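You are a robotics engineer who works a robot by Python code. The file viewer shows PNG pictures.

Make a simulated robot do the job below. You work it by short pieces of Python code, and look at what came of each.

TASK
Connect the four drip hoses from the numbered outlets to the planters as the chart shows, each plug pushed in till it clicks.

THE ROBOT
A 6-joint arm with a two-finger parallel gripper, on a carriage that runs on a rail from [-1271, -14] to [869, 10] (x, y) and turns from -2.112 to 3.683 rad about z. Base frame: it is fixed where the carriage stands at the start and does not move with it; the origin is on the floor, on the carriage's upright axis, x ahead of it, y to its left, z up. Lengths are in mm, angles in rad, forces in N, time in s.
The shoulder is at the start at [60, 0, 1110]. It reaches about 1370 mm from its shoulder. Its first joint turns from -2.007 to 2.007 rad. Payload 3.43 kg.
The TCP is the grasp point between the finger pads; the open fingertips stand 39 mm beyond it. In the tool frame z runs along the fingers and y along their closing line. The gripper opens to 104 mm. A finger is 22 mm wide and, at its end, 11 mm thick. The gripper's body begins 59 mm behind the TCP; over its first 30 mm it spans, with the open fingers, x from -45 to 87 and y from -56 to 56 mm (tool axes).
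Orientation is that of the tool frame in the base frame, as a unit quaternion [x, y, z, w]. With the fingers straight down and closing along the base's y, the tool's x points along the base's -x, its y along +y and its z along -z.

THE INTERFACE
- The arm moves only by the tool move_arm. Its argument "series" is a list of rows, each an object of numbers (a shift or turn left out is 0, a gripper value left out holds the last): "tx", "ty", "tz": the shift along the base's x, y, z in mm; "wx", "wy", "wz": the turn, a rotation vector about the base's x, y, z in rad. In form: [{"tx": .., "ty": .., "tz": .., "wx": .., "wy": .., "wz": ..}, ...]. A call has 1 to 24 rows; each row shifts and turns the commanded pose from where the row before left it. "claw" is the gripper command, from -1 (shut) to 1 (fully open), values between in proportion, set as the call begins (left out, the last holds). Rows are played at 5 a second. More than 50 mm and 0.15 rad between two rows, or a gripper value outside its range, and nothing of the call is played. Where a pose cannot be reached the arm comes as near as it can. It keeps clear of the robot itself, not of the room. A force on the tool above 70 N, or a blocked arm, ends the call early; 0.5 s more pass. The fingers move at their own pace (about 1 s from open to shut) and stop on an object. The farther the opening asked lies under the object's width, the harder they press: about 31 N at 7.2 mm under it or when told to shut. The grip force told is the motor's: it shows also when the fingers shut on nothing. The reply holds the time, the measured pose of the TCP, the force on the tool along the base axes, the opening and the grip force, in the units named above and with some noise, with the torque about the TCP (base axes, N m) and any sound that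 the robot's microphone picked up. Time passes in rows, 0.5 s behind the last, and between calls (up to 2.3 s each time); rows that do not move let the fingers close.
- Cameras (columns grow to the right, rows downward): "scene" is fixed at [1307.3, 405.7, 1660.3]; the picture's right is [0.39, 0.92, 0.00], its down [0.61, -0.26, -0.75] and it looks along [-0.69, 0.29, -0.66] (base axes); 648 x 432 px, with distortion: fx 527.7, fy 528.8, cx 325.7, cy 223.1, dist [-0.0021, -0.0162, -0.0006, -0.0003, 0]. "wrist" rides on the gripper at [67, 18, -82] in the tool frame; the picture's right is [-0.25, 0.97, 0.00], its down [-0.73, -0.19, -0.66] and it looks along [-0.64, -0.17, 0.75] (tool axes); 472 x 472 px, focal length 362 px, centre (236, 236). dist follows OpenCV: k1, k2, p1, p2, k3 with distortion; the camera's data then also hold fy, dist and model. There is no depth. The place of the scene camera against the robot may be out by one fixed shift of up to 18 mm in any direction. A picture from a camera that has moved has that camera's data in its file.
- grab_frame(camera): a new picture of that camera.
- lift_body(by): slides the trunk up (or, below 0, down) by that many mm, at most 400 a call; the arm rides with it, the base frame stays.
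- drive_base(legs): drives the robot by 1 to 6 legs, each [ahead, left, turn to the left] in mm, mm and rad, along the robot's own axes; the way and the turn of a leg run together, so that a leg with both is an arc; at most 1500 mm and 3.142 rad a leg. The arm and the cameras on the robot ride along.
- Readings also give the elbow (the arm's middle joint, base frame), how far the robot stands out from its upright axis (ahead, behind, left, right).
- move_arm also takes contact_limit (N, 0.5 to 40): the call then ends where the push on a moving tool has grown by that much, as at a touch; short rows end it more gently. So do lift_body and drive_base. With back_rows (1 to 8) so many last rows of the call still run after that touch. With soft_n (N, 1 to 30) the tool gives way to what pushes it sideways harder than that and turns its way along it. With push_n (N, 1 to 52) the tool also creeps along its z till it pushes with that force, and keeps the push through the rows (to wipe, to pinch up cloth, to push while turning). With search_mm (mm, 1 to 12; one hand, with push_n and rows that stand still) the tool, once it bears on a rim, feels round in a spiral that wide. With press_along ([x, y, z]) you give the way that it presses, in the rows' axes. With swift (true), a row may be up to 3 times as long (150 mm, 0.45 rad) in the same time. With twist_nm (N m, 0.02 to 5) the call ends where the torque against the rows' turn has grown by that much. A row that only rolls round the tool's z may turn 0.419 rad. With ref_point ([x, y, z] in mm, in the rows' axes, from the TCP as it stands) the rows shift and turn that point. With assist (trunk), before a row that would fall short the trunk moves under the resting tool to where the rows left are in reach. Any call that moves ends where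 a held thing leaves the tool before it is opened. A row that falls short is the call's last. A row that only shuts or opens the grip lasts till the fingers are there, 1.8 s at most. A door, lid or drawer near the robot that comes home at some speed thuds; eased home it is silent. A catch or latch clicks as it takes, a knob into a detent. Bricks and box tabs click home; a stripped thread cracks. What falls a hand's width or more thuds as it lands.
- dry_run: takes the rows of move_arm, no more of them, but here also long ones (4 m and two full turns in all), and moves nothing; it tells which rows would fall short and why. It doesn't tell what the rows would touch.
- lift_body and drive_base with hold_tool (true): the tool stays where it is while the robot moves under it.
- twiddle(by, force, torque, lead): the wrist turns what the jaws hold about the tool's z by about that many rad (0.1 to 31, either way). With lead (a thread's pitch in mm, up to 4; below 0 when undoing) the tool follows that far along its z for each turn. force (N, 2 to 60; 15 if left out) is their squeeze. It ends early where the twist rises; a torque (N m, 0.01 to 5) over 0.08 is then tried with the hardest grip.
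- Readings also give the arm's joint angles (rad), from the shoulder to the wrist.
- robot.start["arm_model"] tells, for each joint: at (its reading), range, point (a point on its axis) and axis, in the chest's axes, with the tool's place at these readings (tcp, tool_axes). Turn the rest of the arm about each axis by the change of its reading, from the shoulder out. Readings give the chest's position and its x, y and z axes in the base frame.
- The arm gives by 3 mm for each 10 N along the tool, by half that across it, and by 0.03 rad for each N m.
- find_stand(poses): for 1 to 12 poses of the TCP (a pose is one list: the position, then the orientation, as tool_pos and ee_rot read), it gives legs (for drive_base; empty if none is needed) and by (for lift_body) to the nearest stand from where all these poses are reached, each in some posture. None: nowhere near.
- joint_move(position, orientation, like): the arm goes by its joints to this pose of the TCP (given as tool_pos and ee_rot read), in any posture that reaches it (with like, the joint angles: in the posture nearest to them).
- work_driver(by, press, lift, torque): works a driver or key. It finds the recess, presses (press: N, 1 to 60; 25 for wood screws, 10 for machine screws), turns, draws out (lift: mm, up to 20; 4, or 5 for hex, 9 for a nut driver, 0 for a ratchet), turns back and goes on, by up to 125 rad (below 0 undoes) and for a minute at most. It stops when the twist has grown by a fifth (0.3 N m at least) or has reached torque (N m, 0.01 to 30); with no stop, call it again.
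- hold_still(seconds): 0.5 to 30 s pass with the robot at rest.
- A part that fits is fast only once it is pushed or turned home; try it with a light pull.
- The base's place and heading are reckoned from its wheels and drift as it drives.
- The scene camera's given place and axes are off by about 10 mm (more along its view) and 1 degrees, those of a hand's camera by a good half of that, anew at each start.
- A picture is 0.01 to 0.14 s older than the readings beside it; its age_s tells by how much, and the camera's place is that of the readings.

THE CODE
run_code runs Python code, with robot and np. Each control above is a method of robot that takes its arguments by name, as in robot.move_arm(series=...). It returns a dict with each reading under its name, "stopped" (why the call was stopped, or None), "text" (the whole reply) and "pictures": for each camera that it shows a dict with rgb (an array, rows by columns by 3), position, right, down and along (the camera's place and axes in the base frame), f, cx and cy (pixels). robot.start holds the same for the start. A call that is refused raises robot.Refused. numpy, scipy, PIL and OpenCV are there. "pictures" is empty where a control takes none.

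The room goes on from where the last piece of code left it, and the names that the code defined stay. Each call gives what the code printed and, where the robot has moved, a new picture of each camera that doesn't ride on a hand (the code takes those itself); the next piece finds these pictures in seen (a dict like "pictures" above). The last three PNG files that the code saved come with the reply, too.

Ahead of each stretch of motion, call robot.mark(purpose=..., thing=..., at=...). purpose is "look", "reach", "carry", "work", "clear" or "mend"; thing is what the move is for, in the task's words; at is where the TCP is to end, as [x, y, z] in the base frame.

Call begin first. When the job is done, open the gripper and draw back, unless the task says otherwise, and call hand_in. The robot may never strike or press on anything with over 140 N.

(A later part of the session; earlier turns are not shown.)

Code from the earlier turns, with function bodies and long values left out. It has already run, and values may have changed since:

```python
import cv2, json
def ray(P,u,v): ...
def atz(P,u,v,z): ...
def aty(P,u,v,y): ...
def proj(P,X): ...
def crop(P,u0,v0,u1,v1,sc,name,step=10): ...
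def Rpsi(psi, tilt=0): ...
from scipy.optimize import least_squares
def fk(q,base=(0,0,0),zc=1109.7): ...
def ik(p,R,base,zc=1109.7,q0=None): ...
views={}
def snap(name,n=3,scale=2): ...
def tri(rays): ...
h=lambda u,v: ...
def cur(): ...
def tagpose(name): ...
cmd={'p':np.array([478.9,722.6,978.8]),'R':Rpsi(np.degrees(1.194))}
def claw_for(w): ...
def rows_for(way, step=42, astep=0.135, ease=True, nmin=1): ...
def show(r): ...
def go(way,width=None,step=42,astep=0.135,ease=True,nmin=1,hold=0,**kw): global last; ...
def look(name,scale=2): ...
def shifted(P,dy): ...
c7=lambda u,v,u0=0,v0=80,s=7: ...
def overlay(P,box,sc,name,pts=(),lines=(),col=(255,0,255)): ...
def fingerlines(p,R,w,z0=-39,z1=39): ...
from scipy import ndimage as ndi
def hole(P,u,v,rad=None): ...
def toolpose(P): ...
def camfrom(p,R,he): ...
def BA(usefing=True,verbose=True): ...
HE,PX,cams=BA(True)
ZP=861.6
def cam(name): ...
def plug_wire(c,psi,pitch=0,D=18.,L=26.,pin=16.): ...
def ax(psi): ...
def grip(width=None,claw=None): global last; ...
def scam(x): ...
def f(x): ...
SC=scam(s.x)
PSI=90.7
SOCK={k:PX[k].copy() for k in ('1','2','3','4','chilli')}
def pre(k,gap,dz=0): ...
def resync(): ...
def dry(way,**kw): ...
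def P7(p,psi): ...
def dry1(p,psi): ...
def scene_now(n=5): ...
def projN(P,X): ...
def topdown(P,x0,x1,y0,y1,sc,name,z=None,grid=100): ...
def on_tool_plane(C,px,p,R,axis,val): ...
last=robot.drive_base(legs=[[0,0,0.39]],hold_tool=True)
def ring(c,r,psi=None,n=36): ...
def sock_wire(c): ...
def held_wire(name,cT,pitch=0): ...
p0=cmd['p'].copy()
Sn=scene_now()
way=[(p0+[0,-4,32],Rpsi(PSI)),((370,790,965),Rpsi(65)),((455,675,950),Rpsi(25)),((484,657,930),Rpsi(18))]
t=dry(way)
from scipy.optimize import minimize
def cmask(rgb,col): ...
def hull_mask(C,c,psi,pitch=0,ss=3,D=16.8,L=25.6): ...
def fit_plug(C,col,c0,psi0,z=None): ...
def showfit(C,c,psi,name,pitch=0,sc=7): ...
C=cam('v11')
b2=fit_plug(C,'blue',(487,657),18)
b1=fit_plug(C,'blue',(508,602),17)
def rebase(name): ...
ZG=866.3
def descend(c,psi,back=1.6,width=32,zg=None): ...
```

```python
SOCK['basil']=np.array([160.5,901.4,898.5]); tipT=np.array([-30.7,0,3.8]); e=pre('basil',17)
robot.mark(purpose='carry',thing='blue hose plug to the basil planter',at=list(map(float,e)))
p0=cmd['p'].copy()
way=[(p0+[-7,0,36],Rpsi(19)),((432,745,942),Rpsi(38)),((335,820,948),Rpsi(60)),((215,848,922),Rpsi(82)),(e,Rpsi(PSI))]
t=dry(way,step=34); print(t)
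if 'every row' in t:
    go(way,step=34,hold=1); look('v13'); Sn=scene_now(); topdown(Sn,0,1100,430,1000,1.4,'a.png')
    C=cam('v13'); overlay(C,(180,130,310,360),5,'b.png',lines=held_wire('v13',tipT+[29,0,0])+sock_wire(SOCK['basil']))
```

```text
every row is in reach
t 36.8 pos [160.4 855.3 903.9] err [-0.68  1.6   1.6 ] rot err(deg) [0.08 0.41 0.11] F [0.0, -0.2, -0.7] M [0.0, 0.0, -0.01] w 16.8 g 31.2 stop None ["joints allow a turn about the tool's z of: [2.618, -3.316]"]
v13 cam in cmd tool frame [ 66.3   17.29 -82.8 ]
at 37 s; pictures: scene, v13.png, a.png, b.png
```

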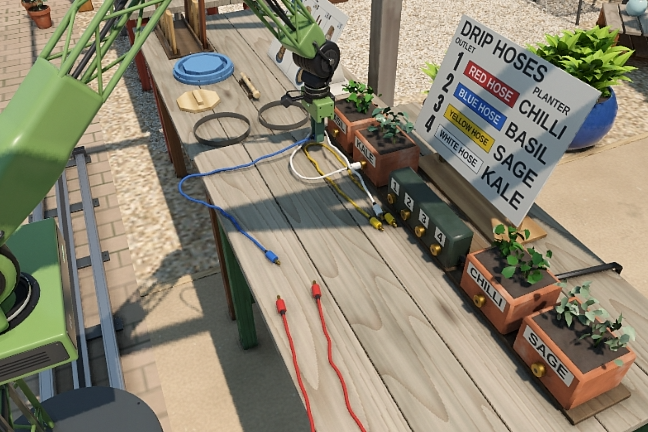

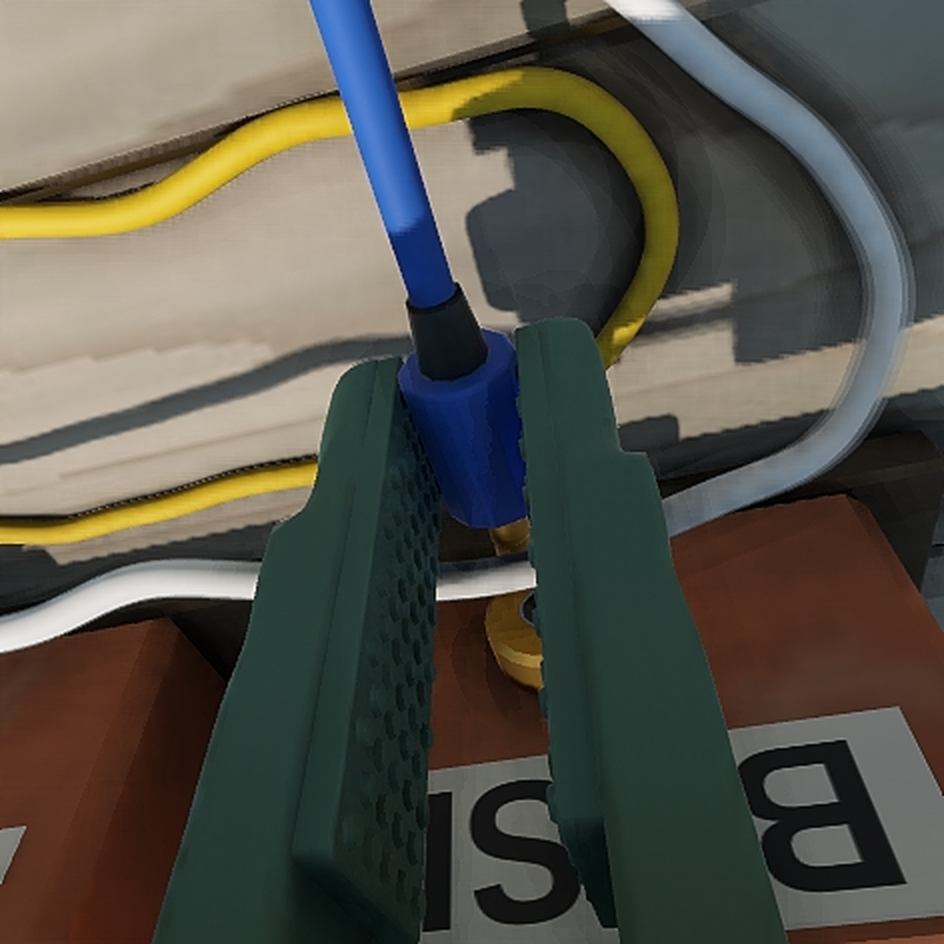

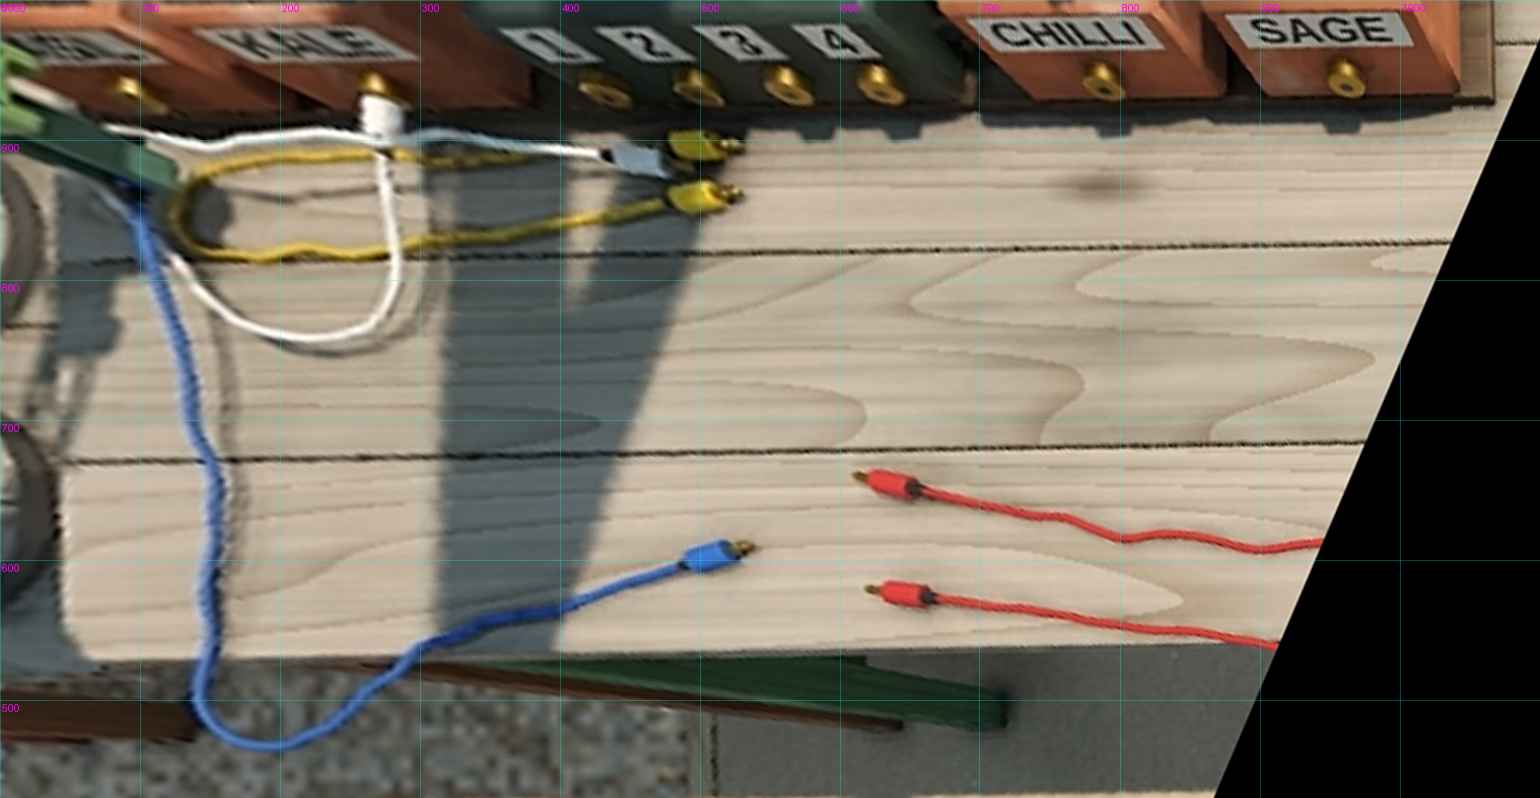

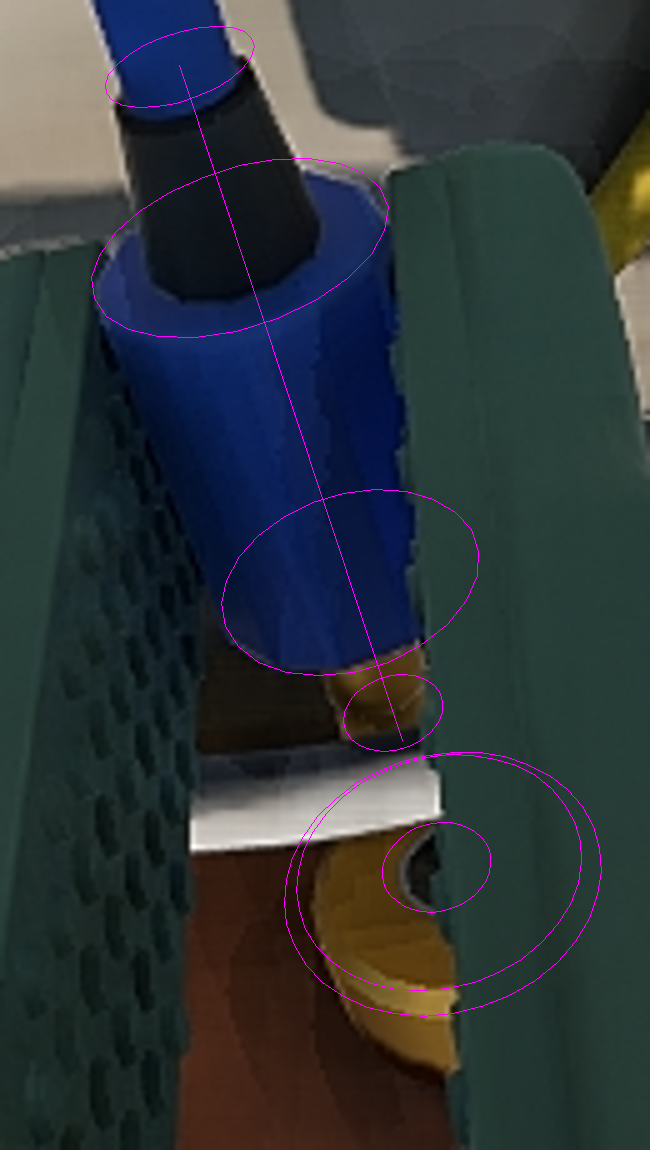

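```python
Sn=scene_now(8); crop(Sn,280,110,410,245,9,'a.png'); topdown(Sn,40,600,700,980,2.6,'b.png',z=ZP,grid=50)
```

```text
at 37 s; pictures: a.png, b.png
```

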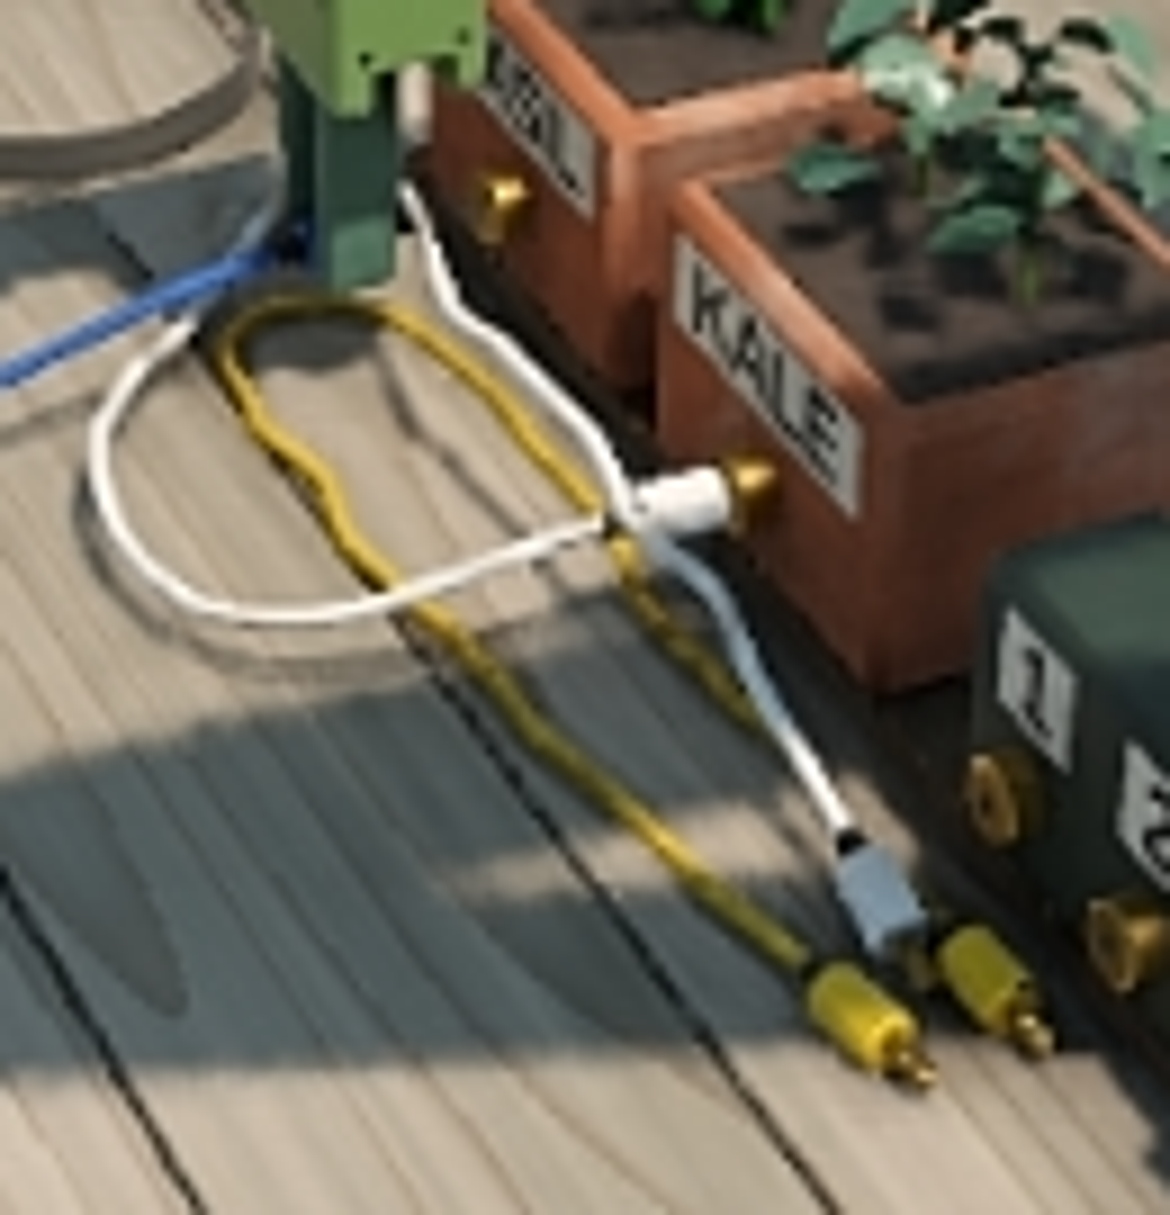

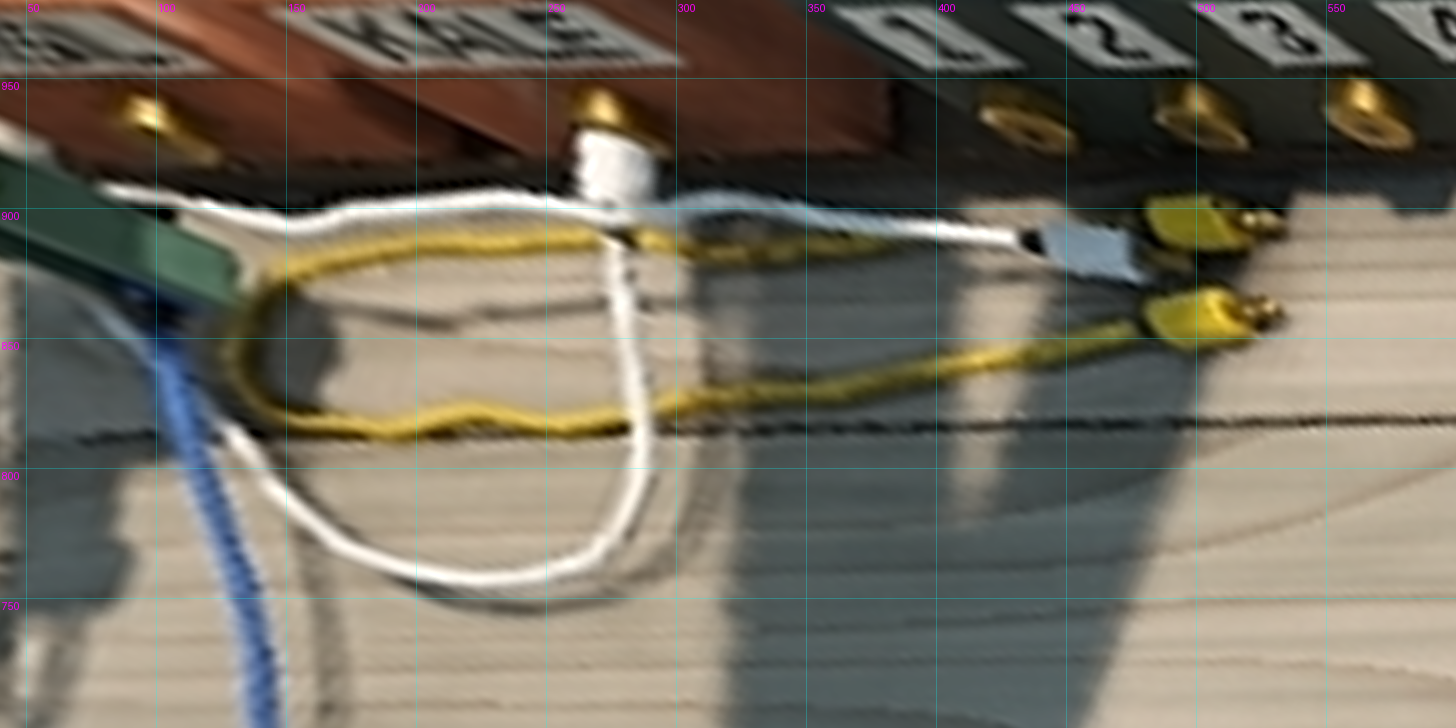

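```python
rebase('v13')
p0=cmd['p'].copy()
robot.mark(purpose='mend',thing='blue hose plug, shed the white hose from its pin',at=[160.5,826,906])
way=[(p0+[0,-30,2],Rpsi(PSI,-22))]
print(Rpsi(PSI,-22).apply([-1,0,0]),Rpsi(PSI,-22).apply([0,0,1]))
t=dry(way); print(t)
if 'every row' in t and Rpsi(PSI,-22).apply([-1,0,0])[2]<0:
    go(way,astep=.11); look('v14'); Sn=scene_now(); crop(Sn,280,110,410,245,9,'a.png')
```

```text
rebase [-0.63  1.22  1.18]
[-0.01  0.93 -0.37] [ 0.   -0.37 -0.93]
every row is in reach
t 38.6 pos [160.3 824.4 906.4] err [-0.15 -0.52  0.92] rot err(deg) [0.08 0.41 0.13] F [-1.1, -0.4, 0.3] M [-0.03, -0.04, -0.03] w 16.8 g 30.7 stop None ["joints allow a turn about the tool's z of: [2.618, -3.142]"]
v14 cam in cmd tool frame [ 67.41  17.24 -81.94]
at 39 s; pictures: scene, v14.png, a.png
```

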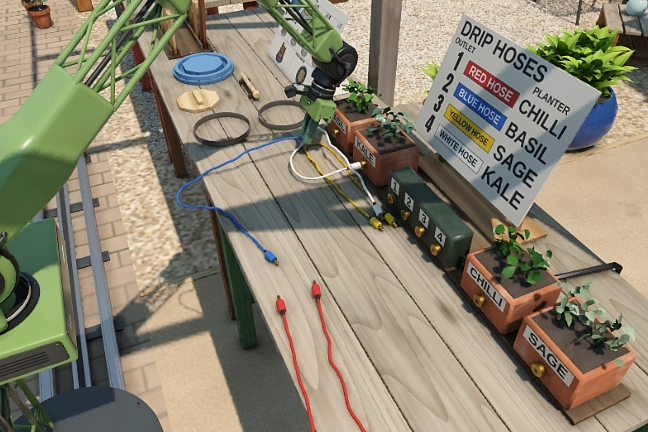

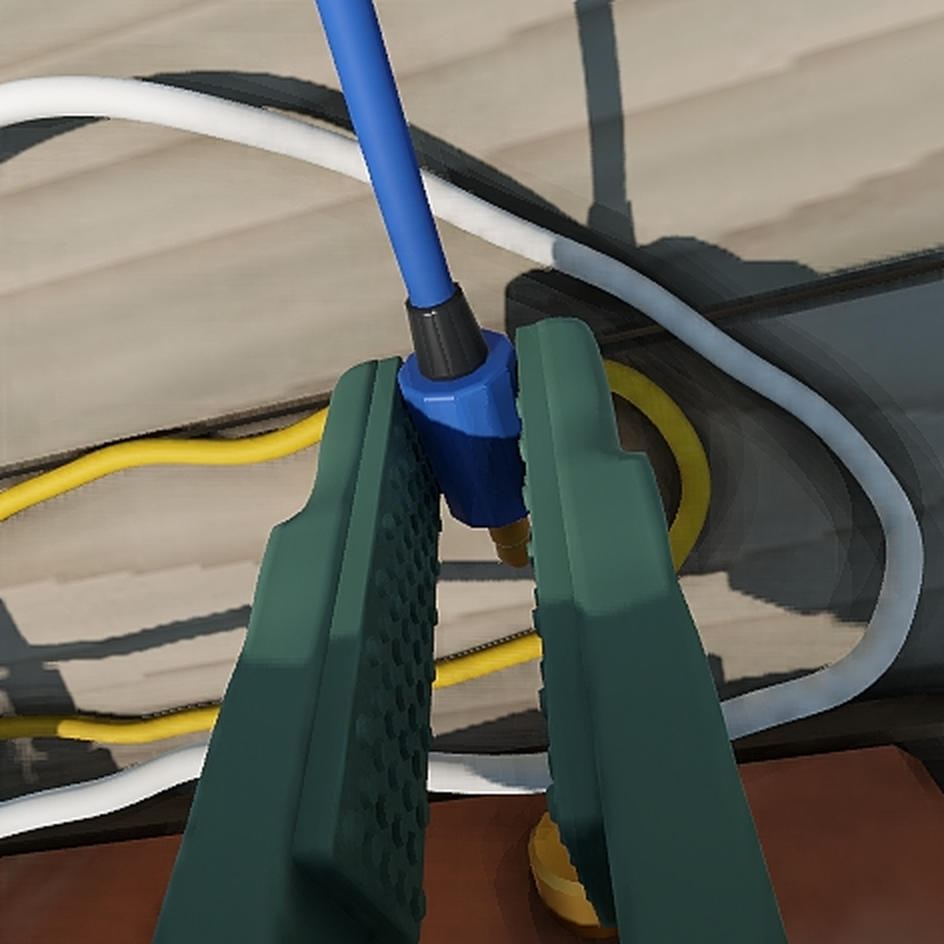

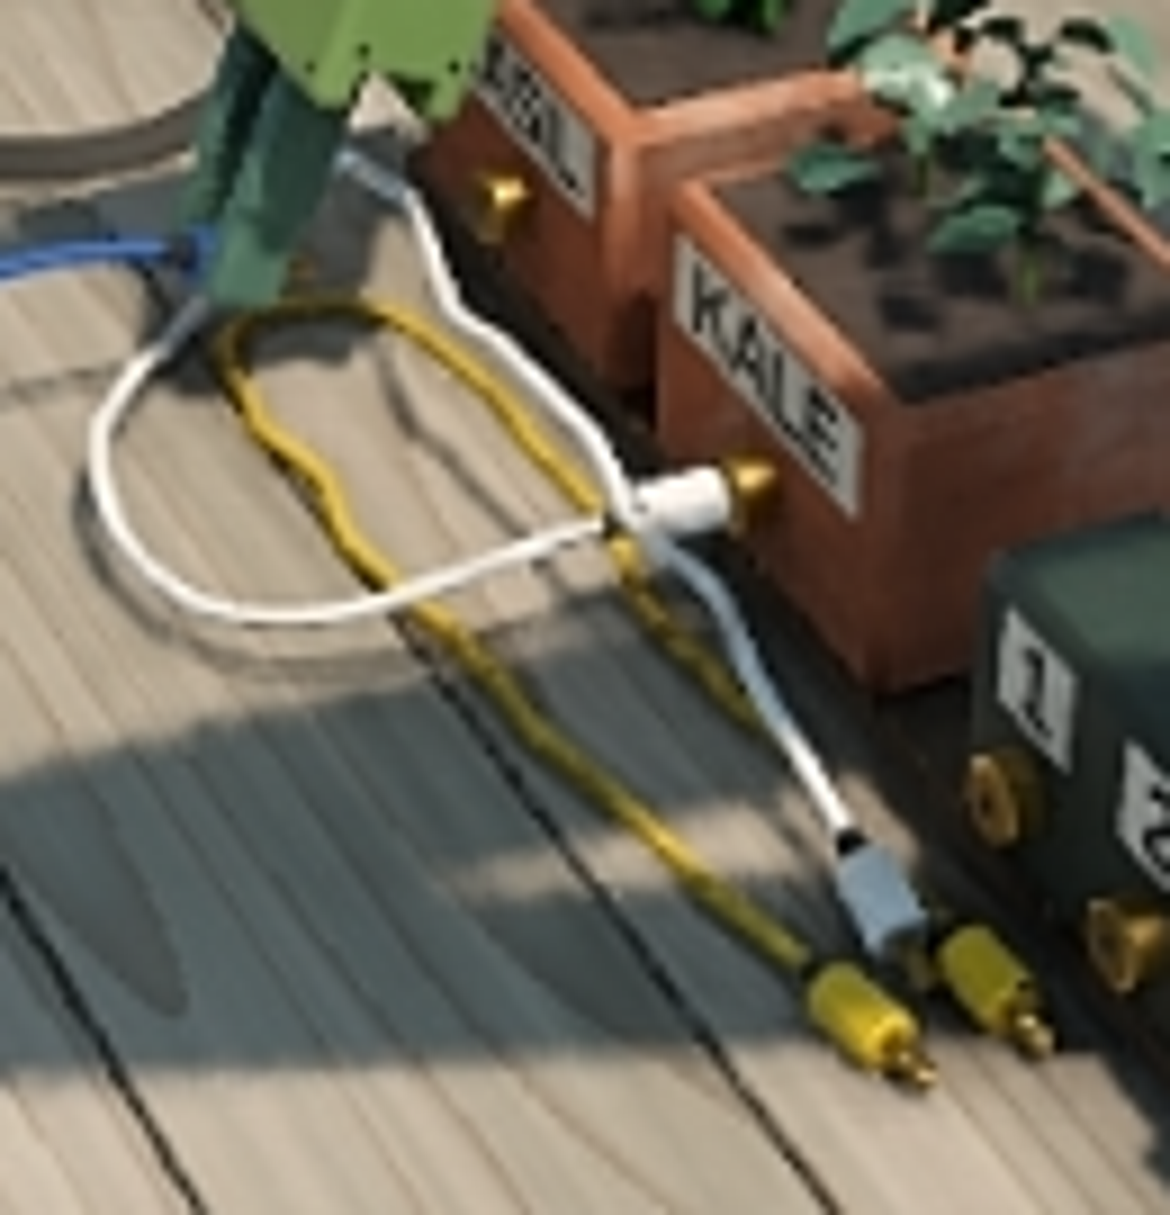

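```python
def curve_tri(Ca,pa,Cb,polyb):
    # ray of pixel pa in Ca against the polyline polyb in Cb
    o,d=ray(Ca,*pa); ts=np.arange(60,400,.25); X=o+ts[:,None]*d; u,v=projN(Cb,X); P=np.c_[u,v]
    pb=np.array(polyb,float); s=np.linspace(0,len(pb)-1,400); pb=np.c_[np.interp(s,range(len(pb)),pb[:,0]),np.interp(s,range(len(pb)),pb[:,1])]
    D=np.linalg.norm(P[:,None]-pb[None],axis=2).min(1); i=D.argmin(); return X[i],round(D[i],2)
C13,C14=cam('v13'),cam('v14')
sp=[(280+u/9-.5,110+v/9-.5) for u,v in [(340,155),(405,190),(430,250),(455,308),(520,365),(590,440),(625,505),(660,550),(720,600),(760,700),(845,830)]]
w14=[h(*p) for p in [(0,822),(100,795),(200,760),(430,772),(545,775),(730,720),(830,685),(890,620),(905,550)]]
for p in [(0,628),(130,582),(250,578),(440,580),(530,574),(680,515),(800,470),(880,370)]:
    print(p,curve_tri(C13,h(*p),SC,sp),curve_tri(C13,h(*p),C14,w14))
print('basil',aty(C13,180+452/5-.5,130+866/5-.5,901.4),atz(C13,180+452/5-.5,130+866/5-.5,898.5))
overlay(C14,(220,370,330,472),9,'a.png',lines=sock_wire(SOCK['basil']))
```

```text
(0, 628) (array([232.04, 858.13, 921.07]), np.float64(0.04)) (array([294.95, 906.45, 873.97]), np.float64(0.05))
(130, 582) (array([219.16, 864.29, 910.22]), np.float64(0.04)) (array([254.9 , 899.59, 873.46]), np.float64(0.12))
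(250, 578) (array([200.06, 867.6 , 910.84]), np.float64(0.05)) (array([217.99, 892.64, 886.1 ]), np.float64(0.76))
(440, 580) (array([165.33, 855.26, 929.02]), np.float64(0.02)) (array([176.57, 891.98, 896.23]), np.float64(0.16))
(530, 574) (array([157.47, 876.8 , 911.74]), np.float64(0.77)) (array([159.23, 889.75, 900.47]), np.float64(0.64))
(680, 515) (array([131.57, 887.55, 894.86]), np.float64(0.78)) (array([130.64, 893.68, 889.05]), np.float64(0.45))
(800, 470) (array([105.1 , 898.79, 877.94]), np.float64(0.93)) (array([109.72, 886.72, 890.1 ]), np.float64(0.36))
(880, 370) (array([ 63.13, 924.97, 819.17]), np.float64(0.03)) (array([ 96.48, 871.43, 886.15]), np.float64(0.07))
basil [159.32 901.4  898.73] [159.35 901.69 898.5 ]
at 39 s; pictures: a.png
```

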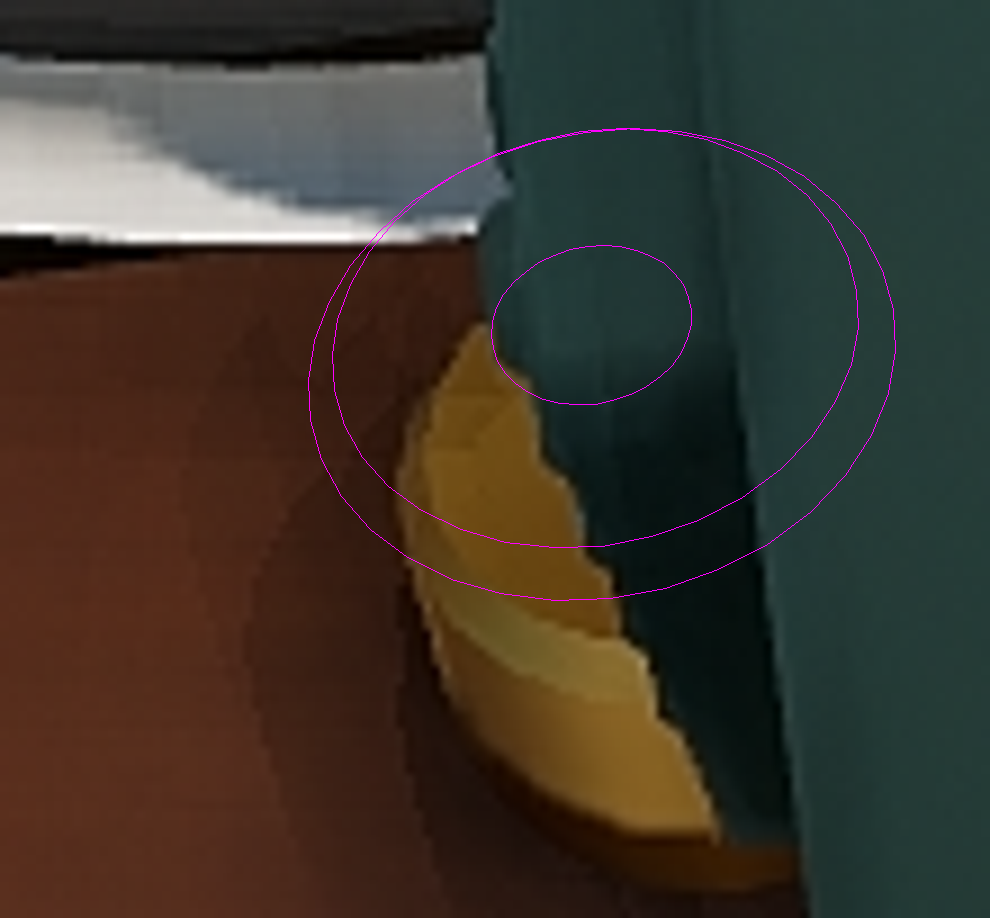

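```python
DZ=0.
def cam(name,dz=None):
    dz=DZ if dz is None else dz
    p,R=toolpose(views[name]); C=camfrom(p+R.apply([0,0,dz])+[0,0,dz],R,HE); C['rgb']=views[name]['rgb']; return C
c9=lambda u,v:(220+u/9-.5,370+v/9-.5); c5=lambda u,v:(180+u/5-.5,130+v/5-.5)
f13=[c5(*p) for p in [(329,862),(325,900),(337,940),(370,972),(410,988),(452,991)]]
f14=[c9(*p) for p in [(478,328),(440,390),(425,440),(432,510),(470,575),(540,620),(615,638)]]
def rad_on(C,px,c):
    X=aty(C,*px,c[1]); return np.hypot(X[0]-c[0],X[2]-c[2])
for dz in (0,4,8,10,12,14,16):
    Ca,Cb=cam('v13',dz),cam('v14',dz)
    s=least_squares(lambda x:[rad_on(Ca,p,[x[0],901.4,x[1]])-x[2] for p in f13]+[rad_on(Cb,p,[x[0],901.4,x[1]])-x[2] for p in f14],[159.3,898.7,10])
    print(dz,s.x,round(s.cost,2),'corner',aty(Ca,*h(848,495),913),aty(Cb,*h(893,745),913),[curve_tri(Ca,h(*p),Cb,w14)[0] for p in [(440,580),(530,574)]])
```

```text
0 [156.68 901.46  11.37] 12.13 corner [ 93.24 913.   873.6 ] [ 96.02 913.   878.73] [array([176.57, 891.98, 896.23]), array([159.23, 889.75, 900.47])]
4 [158.62 901.68   9.74] 7.2 corner [ 93.21 913.   873.61] [ 95.38 913.   877.39] [array([174.93, 886.71, 900.94]), array([158.38, 883.75, 905.7 ])]
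8 [159.18 901.26   9.43] 3.34 corner [ 93.18 913.   873.61] [ 94.75 913.   876.05] [array([173.28, 881.44, 905.65]), array([157.61, 878.31, 910.43])]
10 [159.26 900.96   9.45] 1.97 corner [ 93.17 913.   873.61] [ 94.43 913.   875.38] [array([172.43, 878.72, 908.08]), array([157.24, 875.69, 912.71])]
12 [159.25 900.61   9.55] 0.99 corner [ 93.16 913.   873.62] [ 94.11 913.   874.71] [array([171.64, 876.17, 910.36]), array([156.87, 873.06, 915.  ])]
14 [159.16 900.23   9.73] 0.4 corner [ 93.14 913.   873.62] [ 93.79 913.   874.04] [array([170.79, 873.45, 912.79]), array([156.5 , 870.44, 917.29])]
16 [159.   899.81   9.97] 0.16 corner [ 93.13 913.   873.62] [ 93.48 913.   873.36] [array([169.99, 870.91, 915.06]), array([156.03, 867.06, 920.22])]
at 39 s; pictures: none, as the robot has not moved
```

```python
DZ=14.
SOCK['basil']=np.array([159.3,901.5,899.1]); e=pre('basil',4.5)
robot.mark(purpose='mend',thing='blue hose plug over the white hose to the basil planter',at=list(map(float,e)))
way=[((160.3,832,938),Rpsi(PSI,-10)),((e[0],e[1]-8,944),Rpsi(PSI,-1)),((e[0],e[1],930),Rpsi(PSI)),(e,Rpsi(PSI))]
t=dry(way,step=14); print(t)
if 'every row' in t:
    go(way,step=14,hold=1); look('v15'); Sn=scene_now(); crop(Sn,280,110,410,245,9,'a.png')
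    C=cam('v15'); overlay(C,(180,130,310,360),5,'b.png',lines=held_wire('v15',tipT+[29,0,0])+sock_wire(SOCK['basil']))
```

```text
every row is in reach
t 40.8 pos [160.5 864.2 903. ] err [ 0.77 -2.1   0.1 ] rot err(deg) [0.24 0.41 0.11] F [0.1, -0.2, -1.0] M [-0.01, 0.03, 0.01] w 16.8 g 31.1 stop None ["joints allow a turn about the tool's z of: [2.618, -3.316]"]
v15 cam in cmd tool frame [ 68.42  15.67 -81.7 ]
at 41 s; pictures: scene, v15.png, a.png, b.png
```

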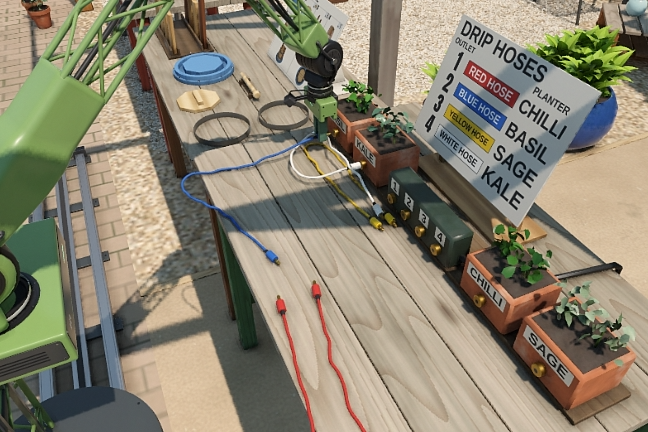

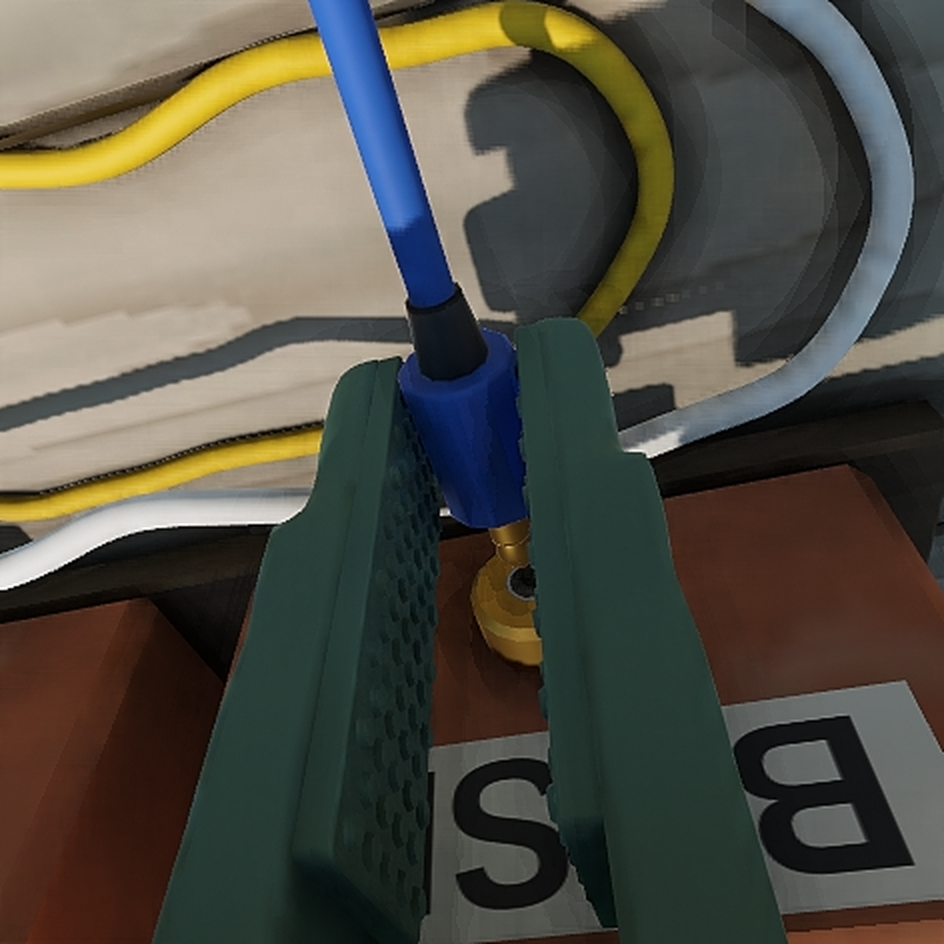

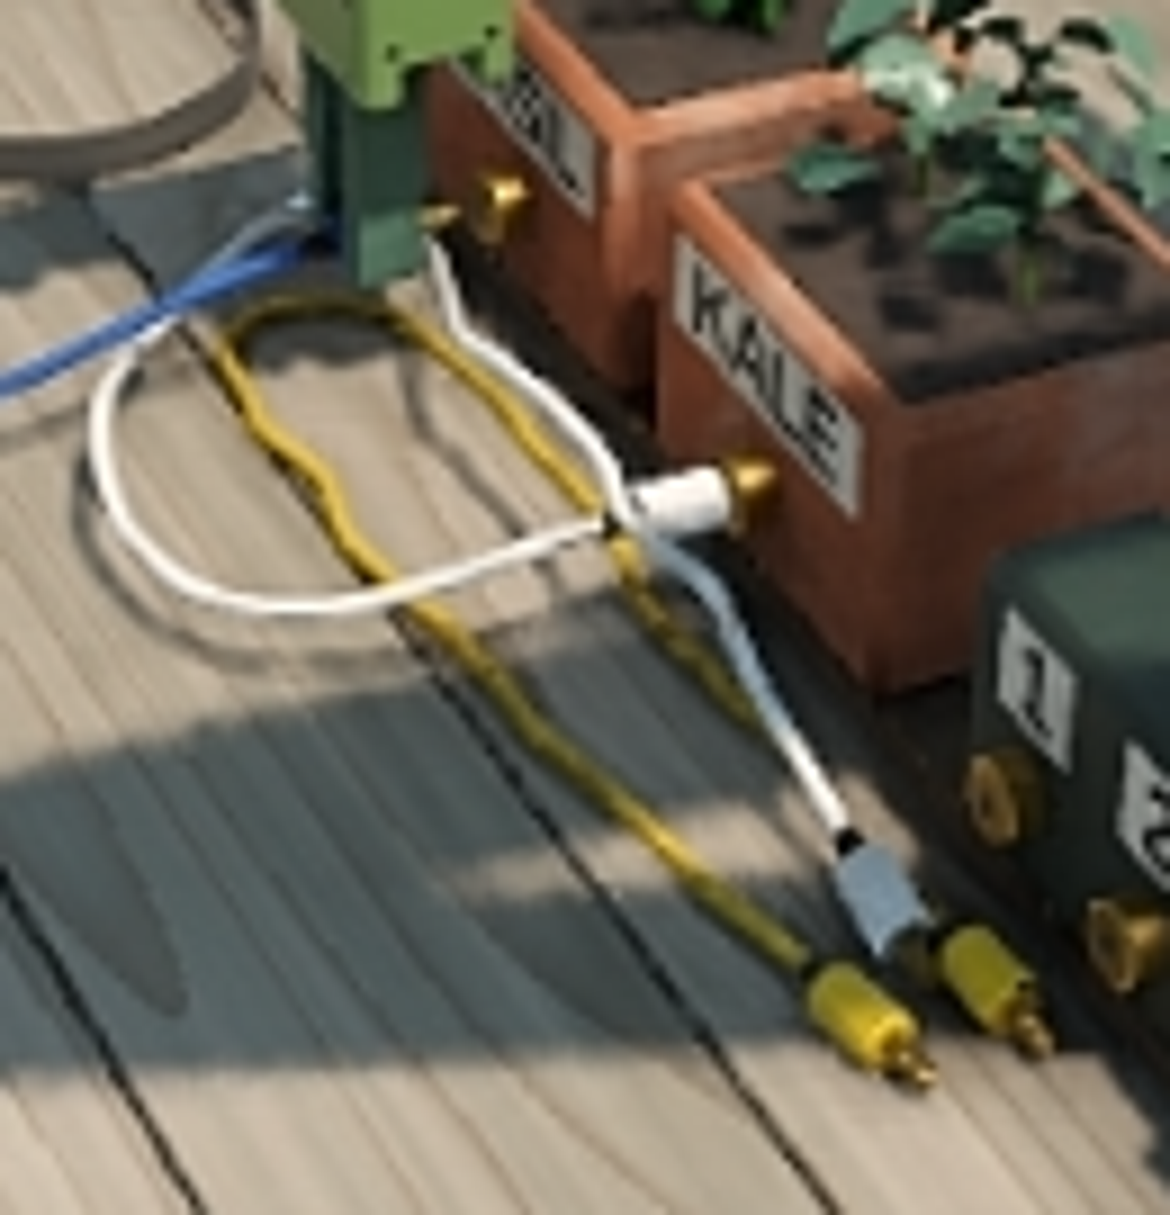

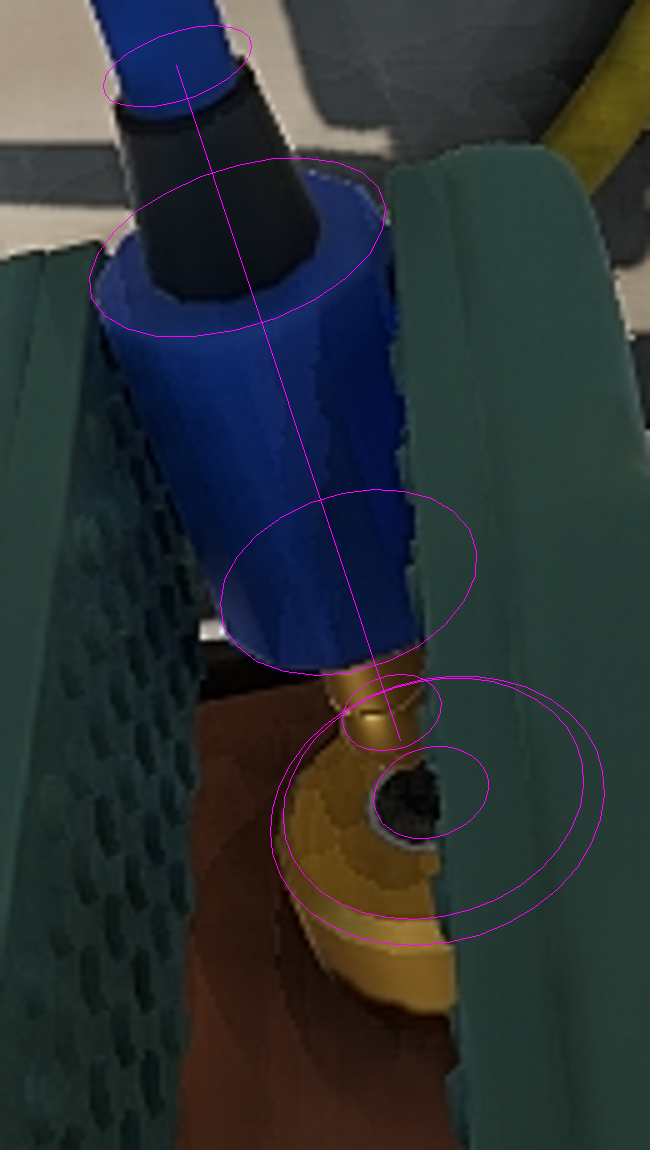

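```python
C15=cam('v15')
sp=[(280+u/9-.5,110+v/9-.5) for u,v in [(420,205),(432,242),(447,290),(460,330),(520,378),(590,445),(625,505)]]
for p in [(0,570),(130,512),(200,507),(290,508),(440,503)]:
    print(p,curve_tri(C15,h(*p),SC,sp),[atz(C15,*h(*p),z) for z in (892,886)], 'dia px')
# hose thickness gives depth too
g_=cv2.cvtColor(views['v15']['rgb'],cv2.COLOR_RGB2GRAY)
crop(views['v15'],100,200,360,300,5,'a.png'); crop(Sn,310,120,350,160,25,'b.png')
p,R=toolpose(views['v15']); overlay(Sn,(310,120,350,160),25,'c.png',lines=plug_wire(p+R.apply(tipT+[29,0,0]),PSI,D=17)+sock_wire(SOCK['basil']))
```

```text
(0, 570) (array([228.03, 859.99, 917.13]), np.float64(0.03)) [array([258.53, 881.7 , 892.  ]), array([265.81, 886.88, 886.  ])] dia px
(130, 512) (array([224.53, 872.7 , 893.93]), np.float64(0.01)) [array([226.2 , 874.21, 892.  ]), array([231.39, 878.91, 886.  ])] dia px
(200, 507) (array([207.39, 869.36, 900.56]), np.float64(0.02)) [array([213.64, 876.25, 892.  ]), array([218.01, 881.08, 886.  ])] dia px
(290, 508) (array([193.15, 872.61, 901.3 ]), np.float64(0.0)) [array([198.4 , 880.53, 892.  ]), array([201.79, 885.63, 886.  ])] dia px
(440, 503) (array([169.96, 878.42, 900.45]), np.float64(0.01)) [array([172.36, 886.13, 892.  ]), array([174.06, 891.6 , 886.  ])] dia px
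at 41 s; pictures: a.png, b.png, c.png
```

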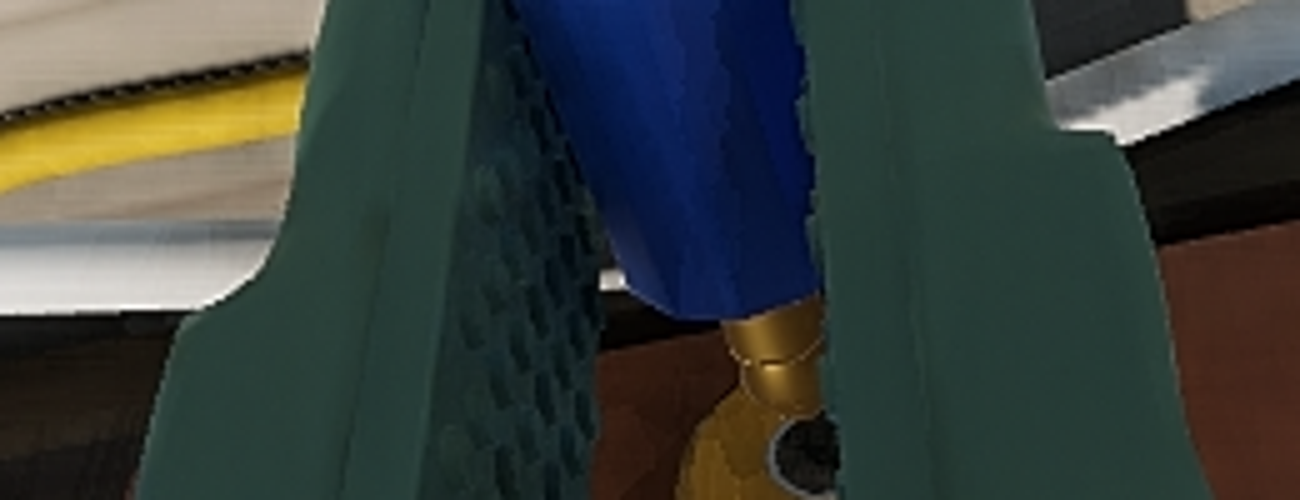

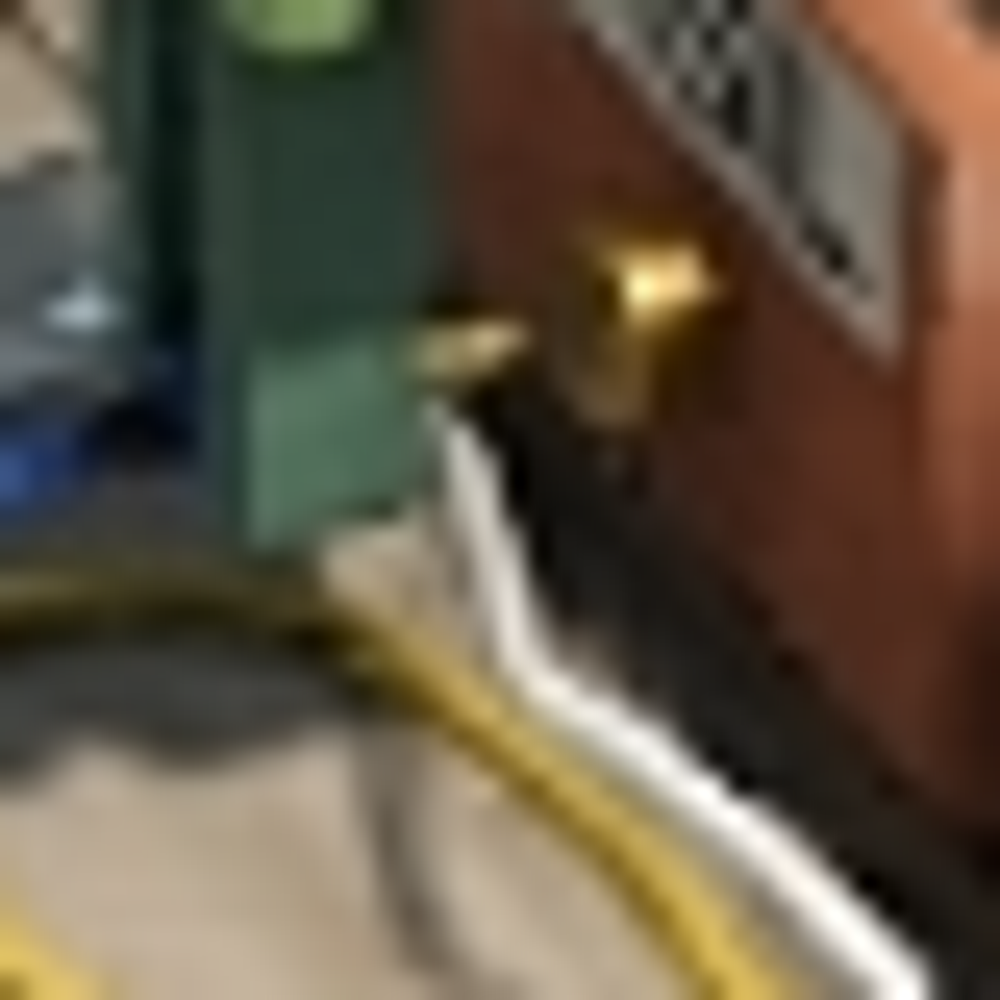

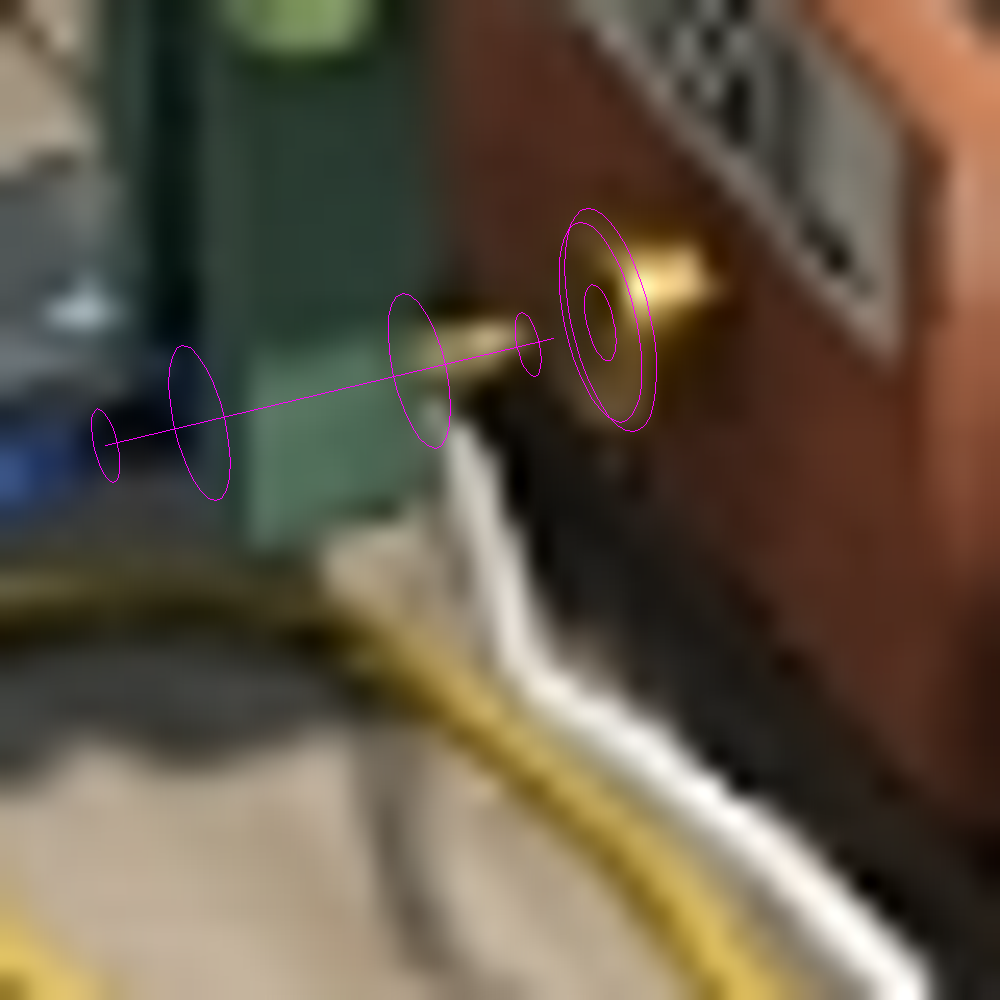

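```python
rebase('v15')
hx=aty(C15,*c5(422,800),901.5); print('hole',hx)
SOCK['basil']=np.array([159.7,901.6,899.1]); e=pre('basil',2.5)
robot.mark(purpose='mend',thing='blue hose plug over the white hose to the basil planter',at=list(map(float,e)))
R=Rpsi(PSI); x=e[0]
way=[((x,863,925),R),((x,867,938),R),((x,878.5,936),R),((x,878.5,921),R),((x,868.5,918),R),((x,e[1],912),R),(e,R)]
go(way,step=8,hold=1); look('v16'); Sn=scene_now(); 
p,R=toolpose(views['v16']); overlay(Sn,(300,115,360,175),16,'a.png',lines=plug_wire(p+R.apply(tipT+[29,0,0]),PSI,D=17))
C=cam('v16'); overlay(C,(180,130,310,360),5,'b.png',lines=held_wire('v16',tipT+[29,0,0])+sock_wire(SOCK['basil']))
```

```text
rebase [ 0.96 -1.55 -0.01]
hole [159.98 901.5  899.75]
t 43.8 pos [160.8 868.9 902. ] err [ 0.69  0.5  -0.9 ] rot err(deg) [0.24 0.41 0.11] F [-0.2, -0.1, 0.5] M [0.04, 0.0, 0.0] w 16.8 g 30.8 stop None ["joints allow a turn about the tool's z of: [2.618, -3.316]"]
v16 cam in cmd tool frame [ 66.6   17.02 -80.6 ]
at 44 s; pictures: scene, v16.png, a.png, b.png
```

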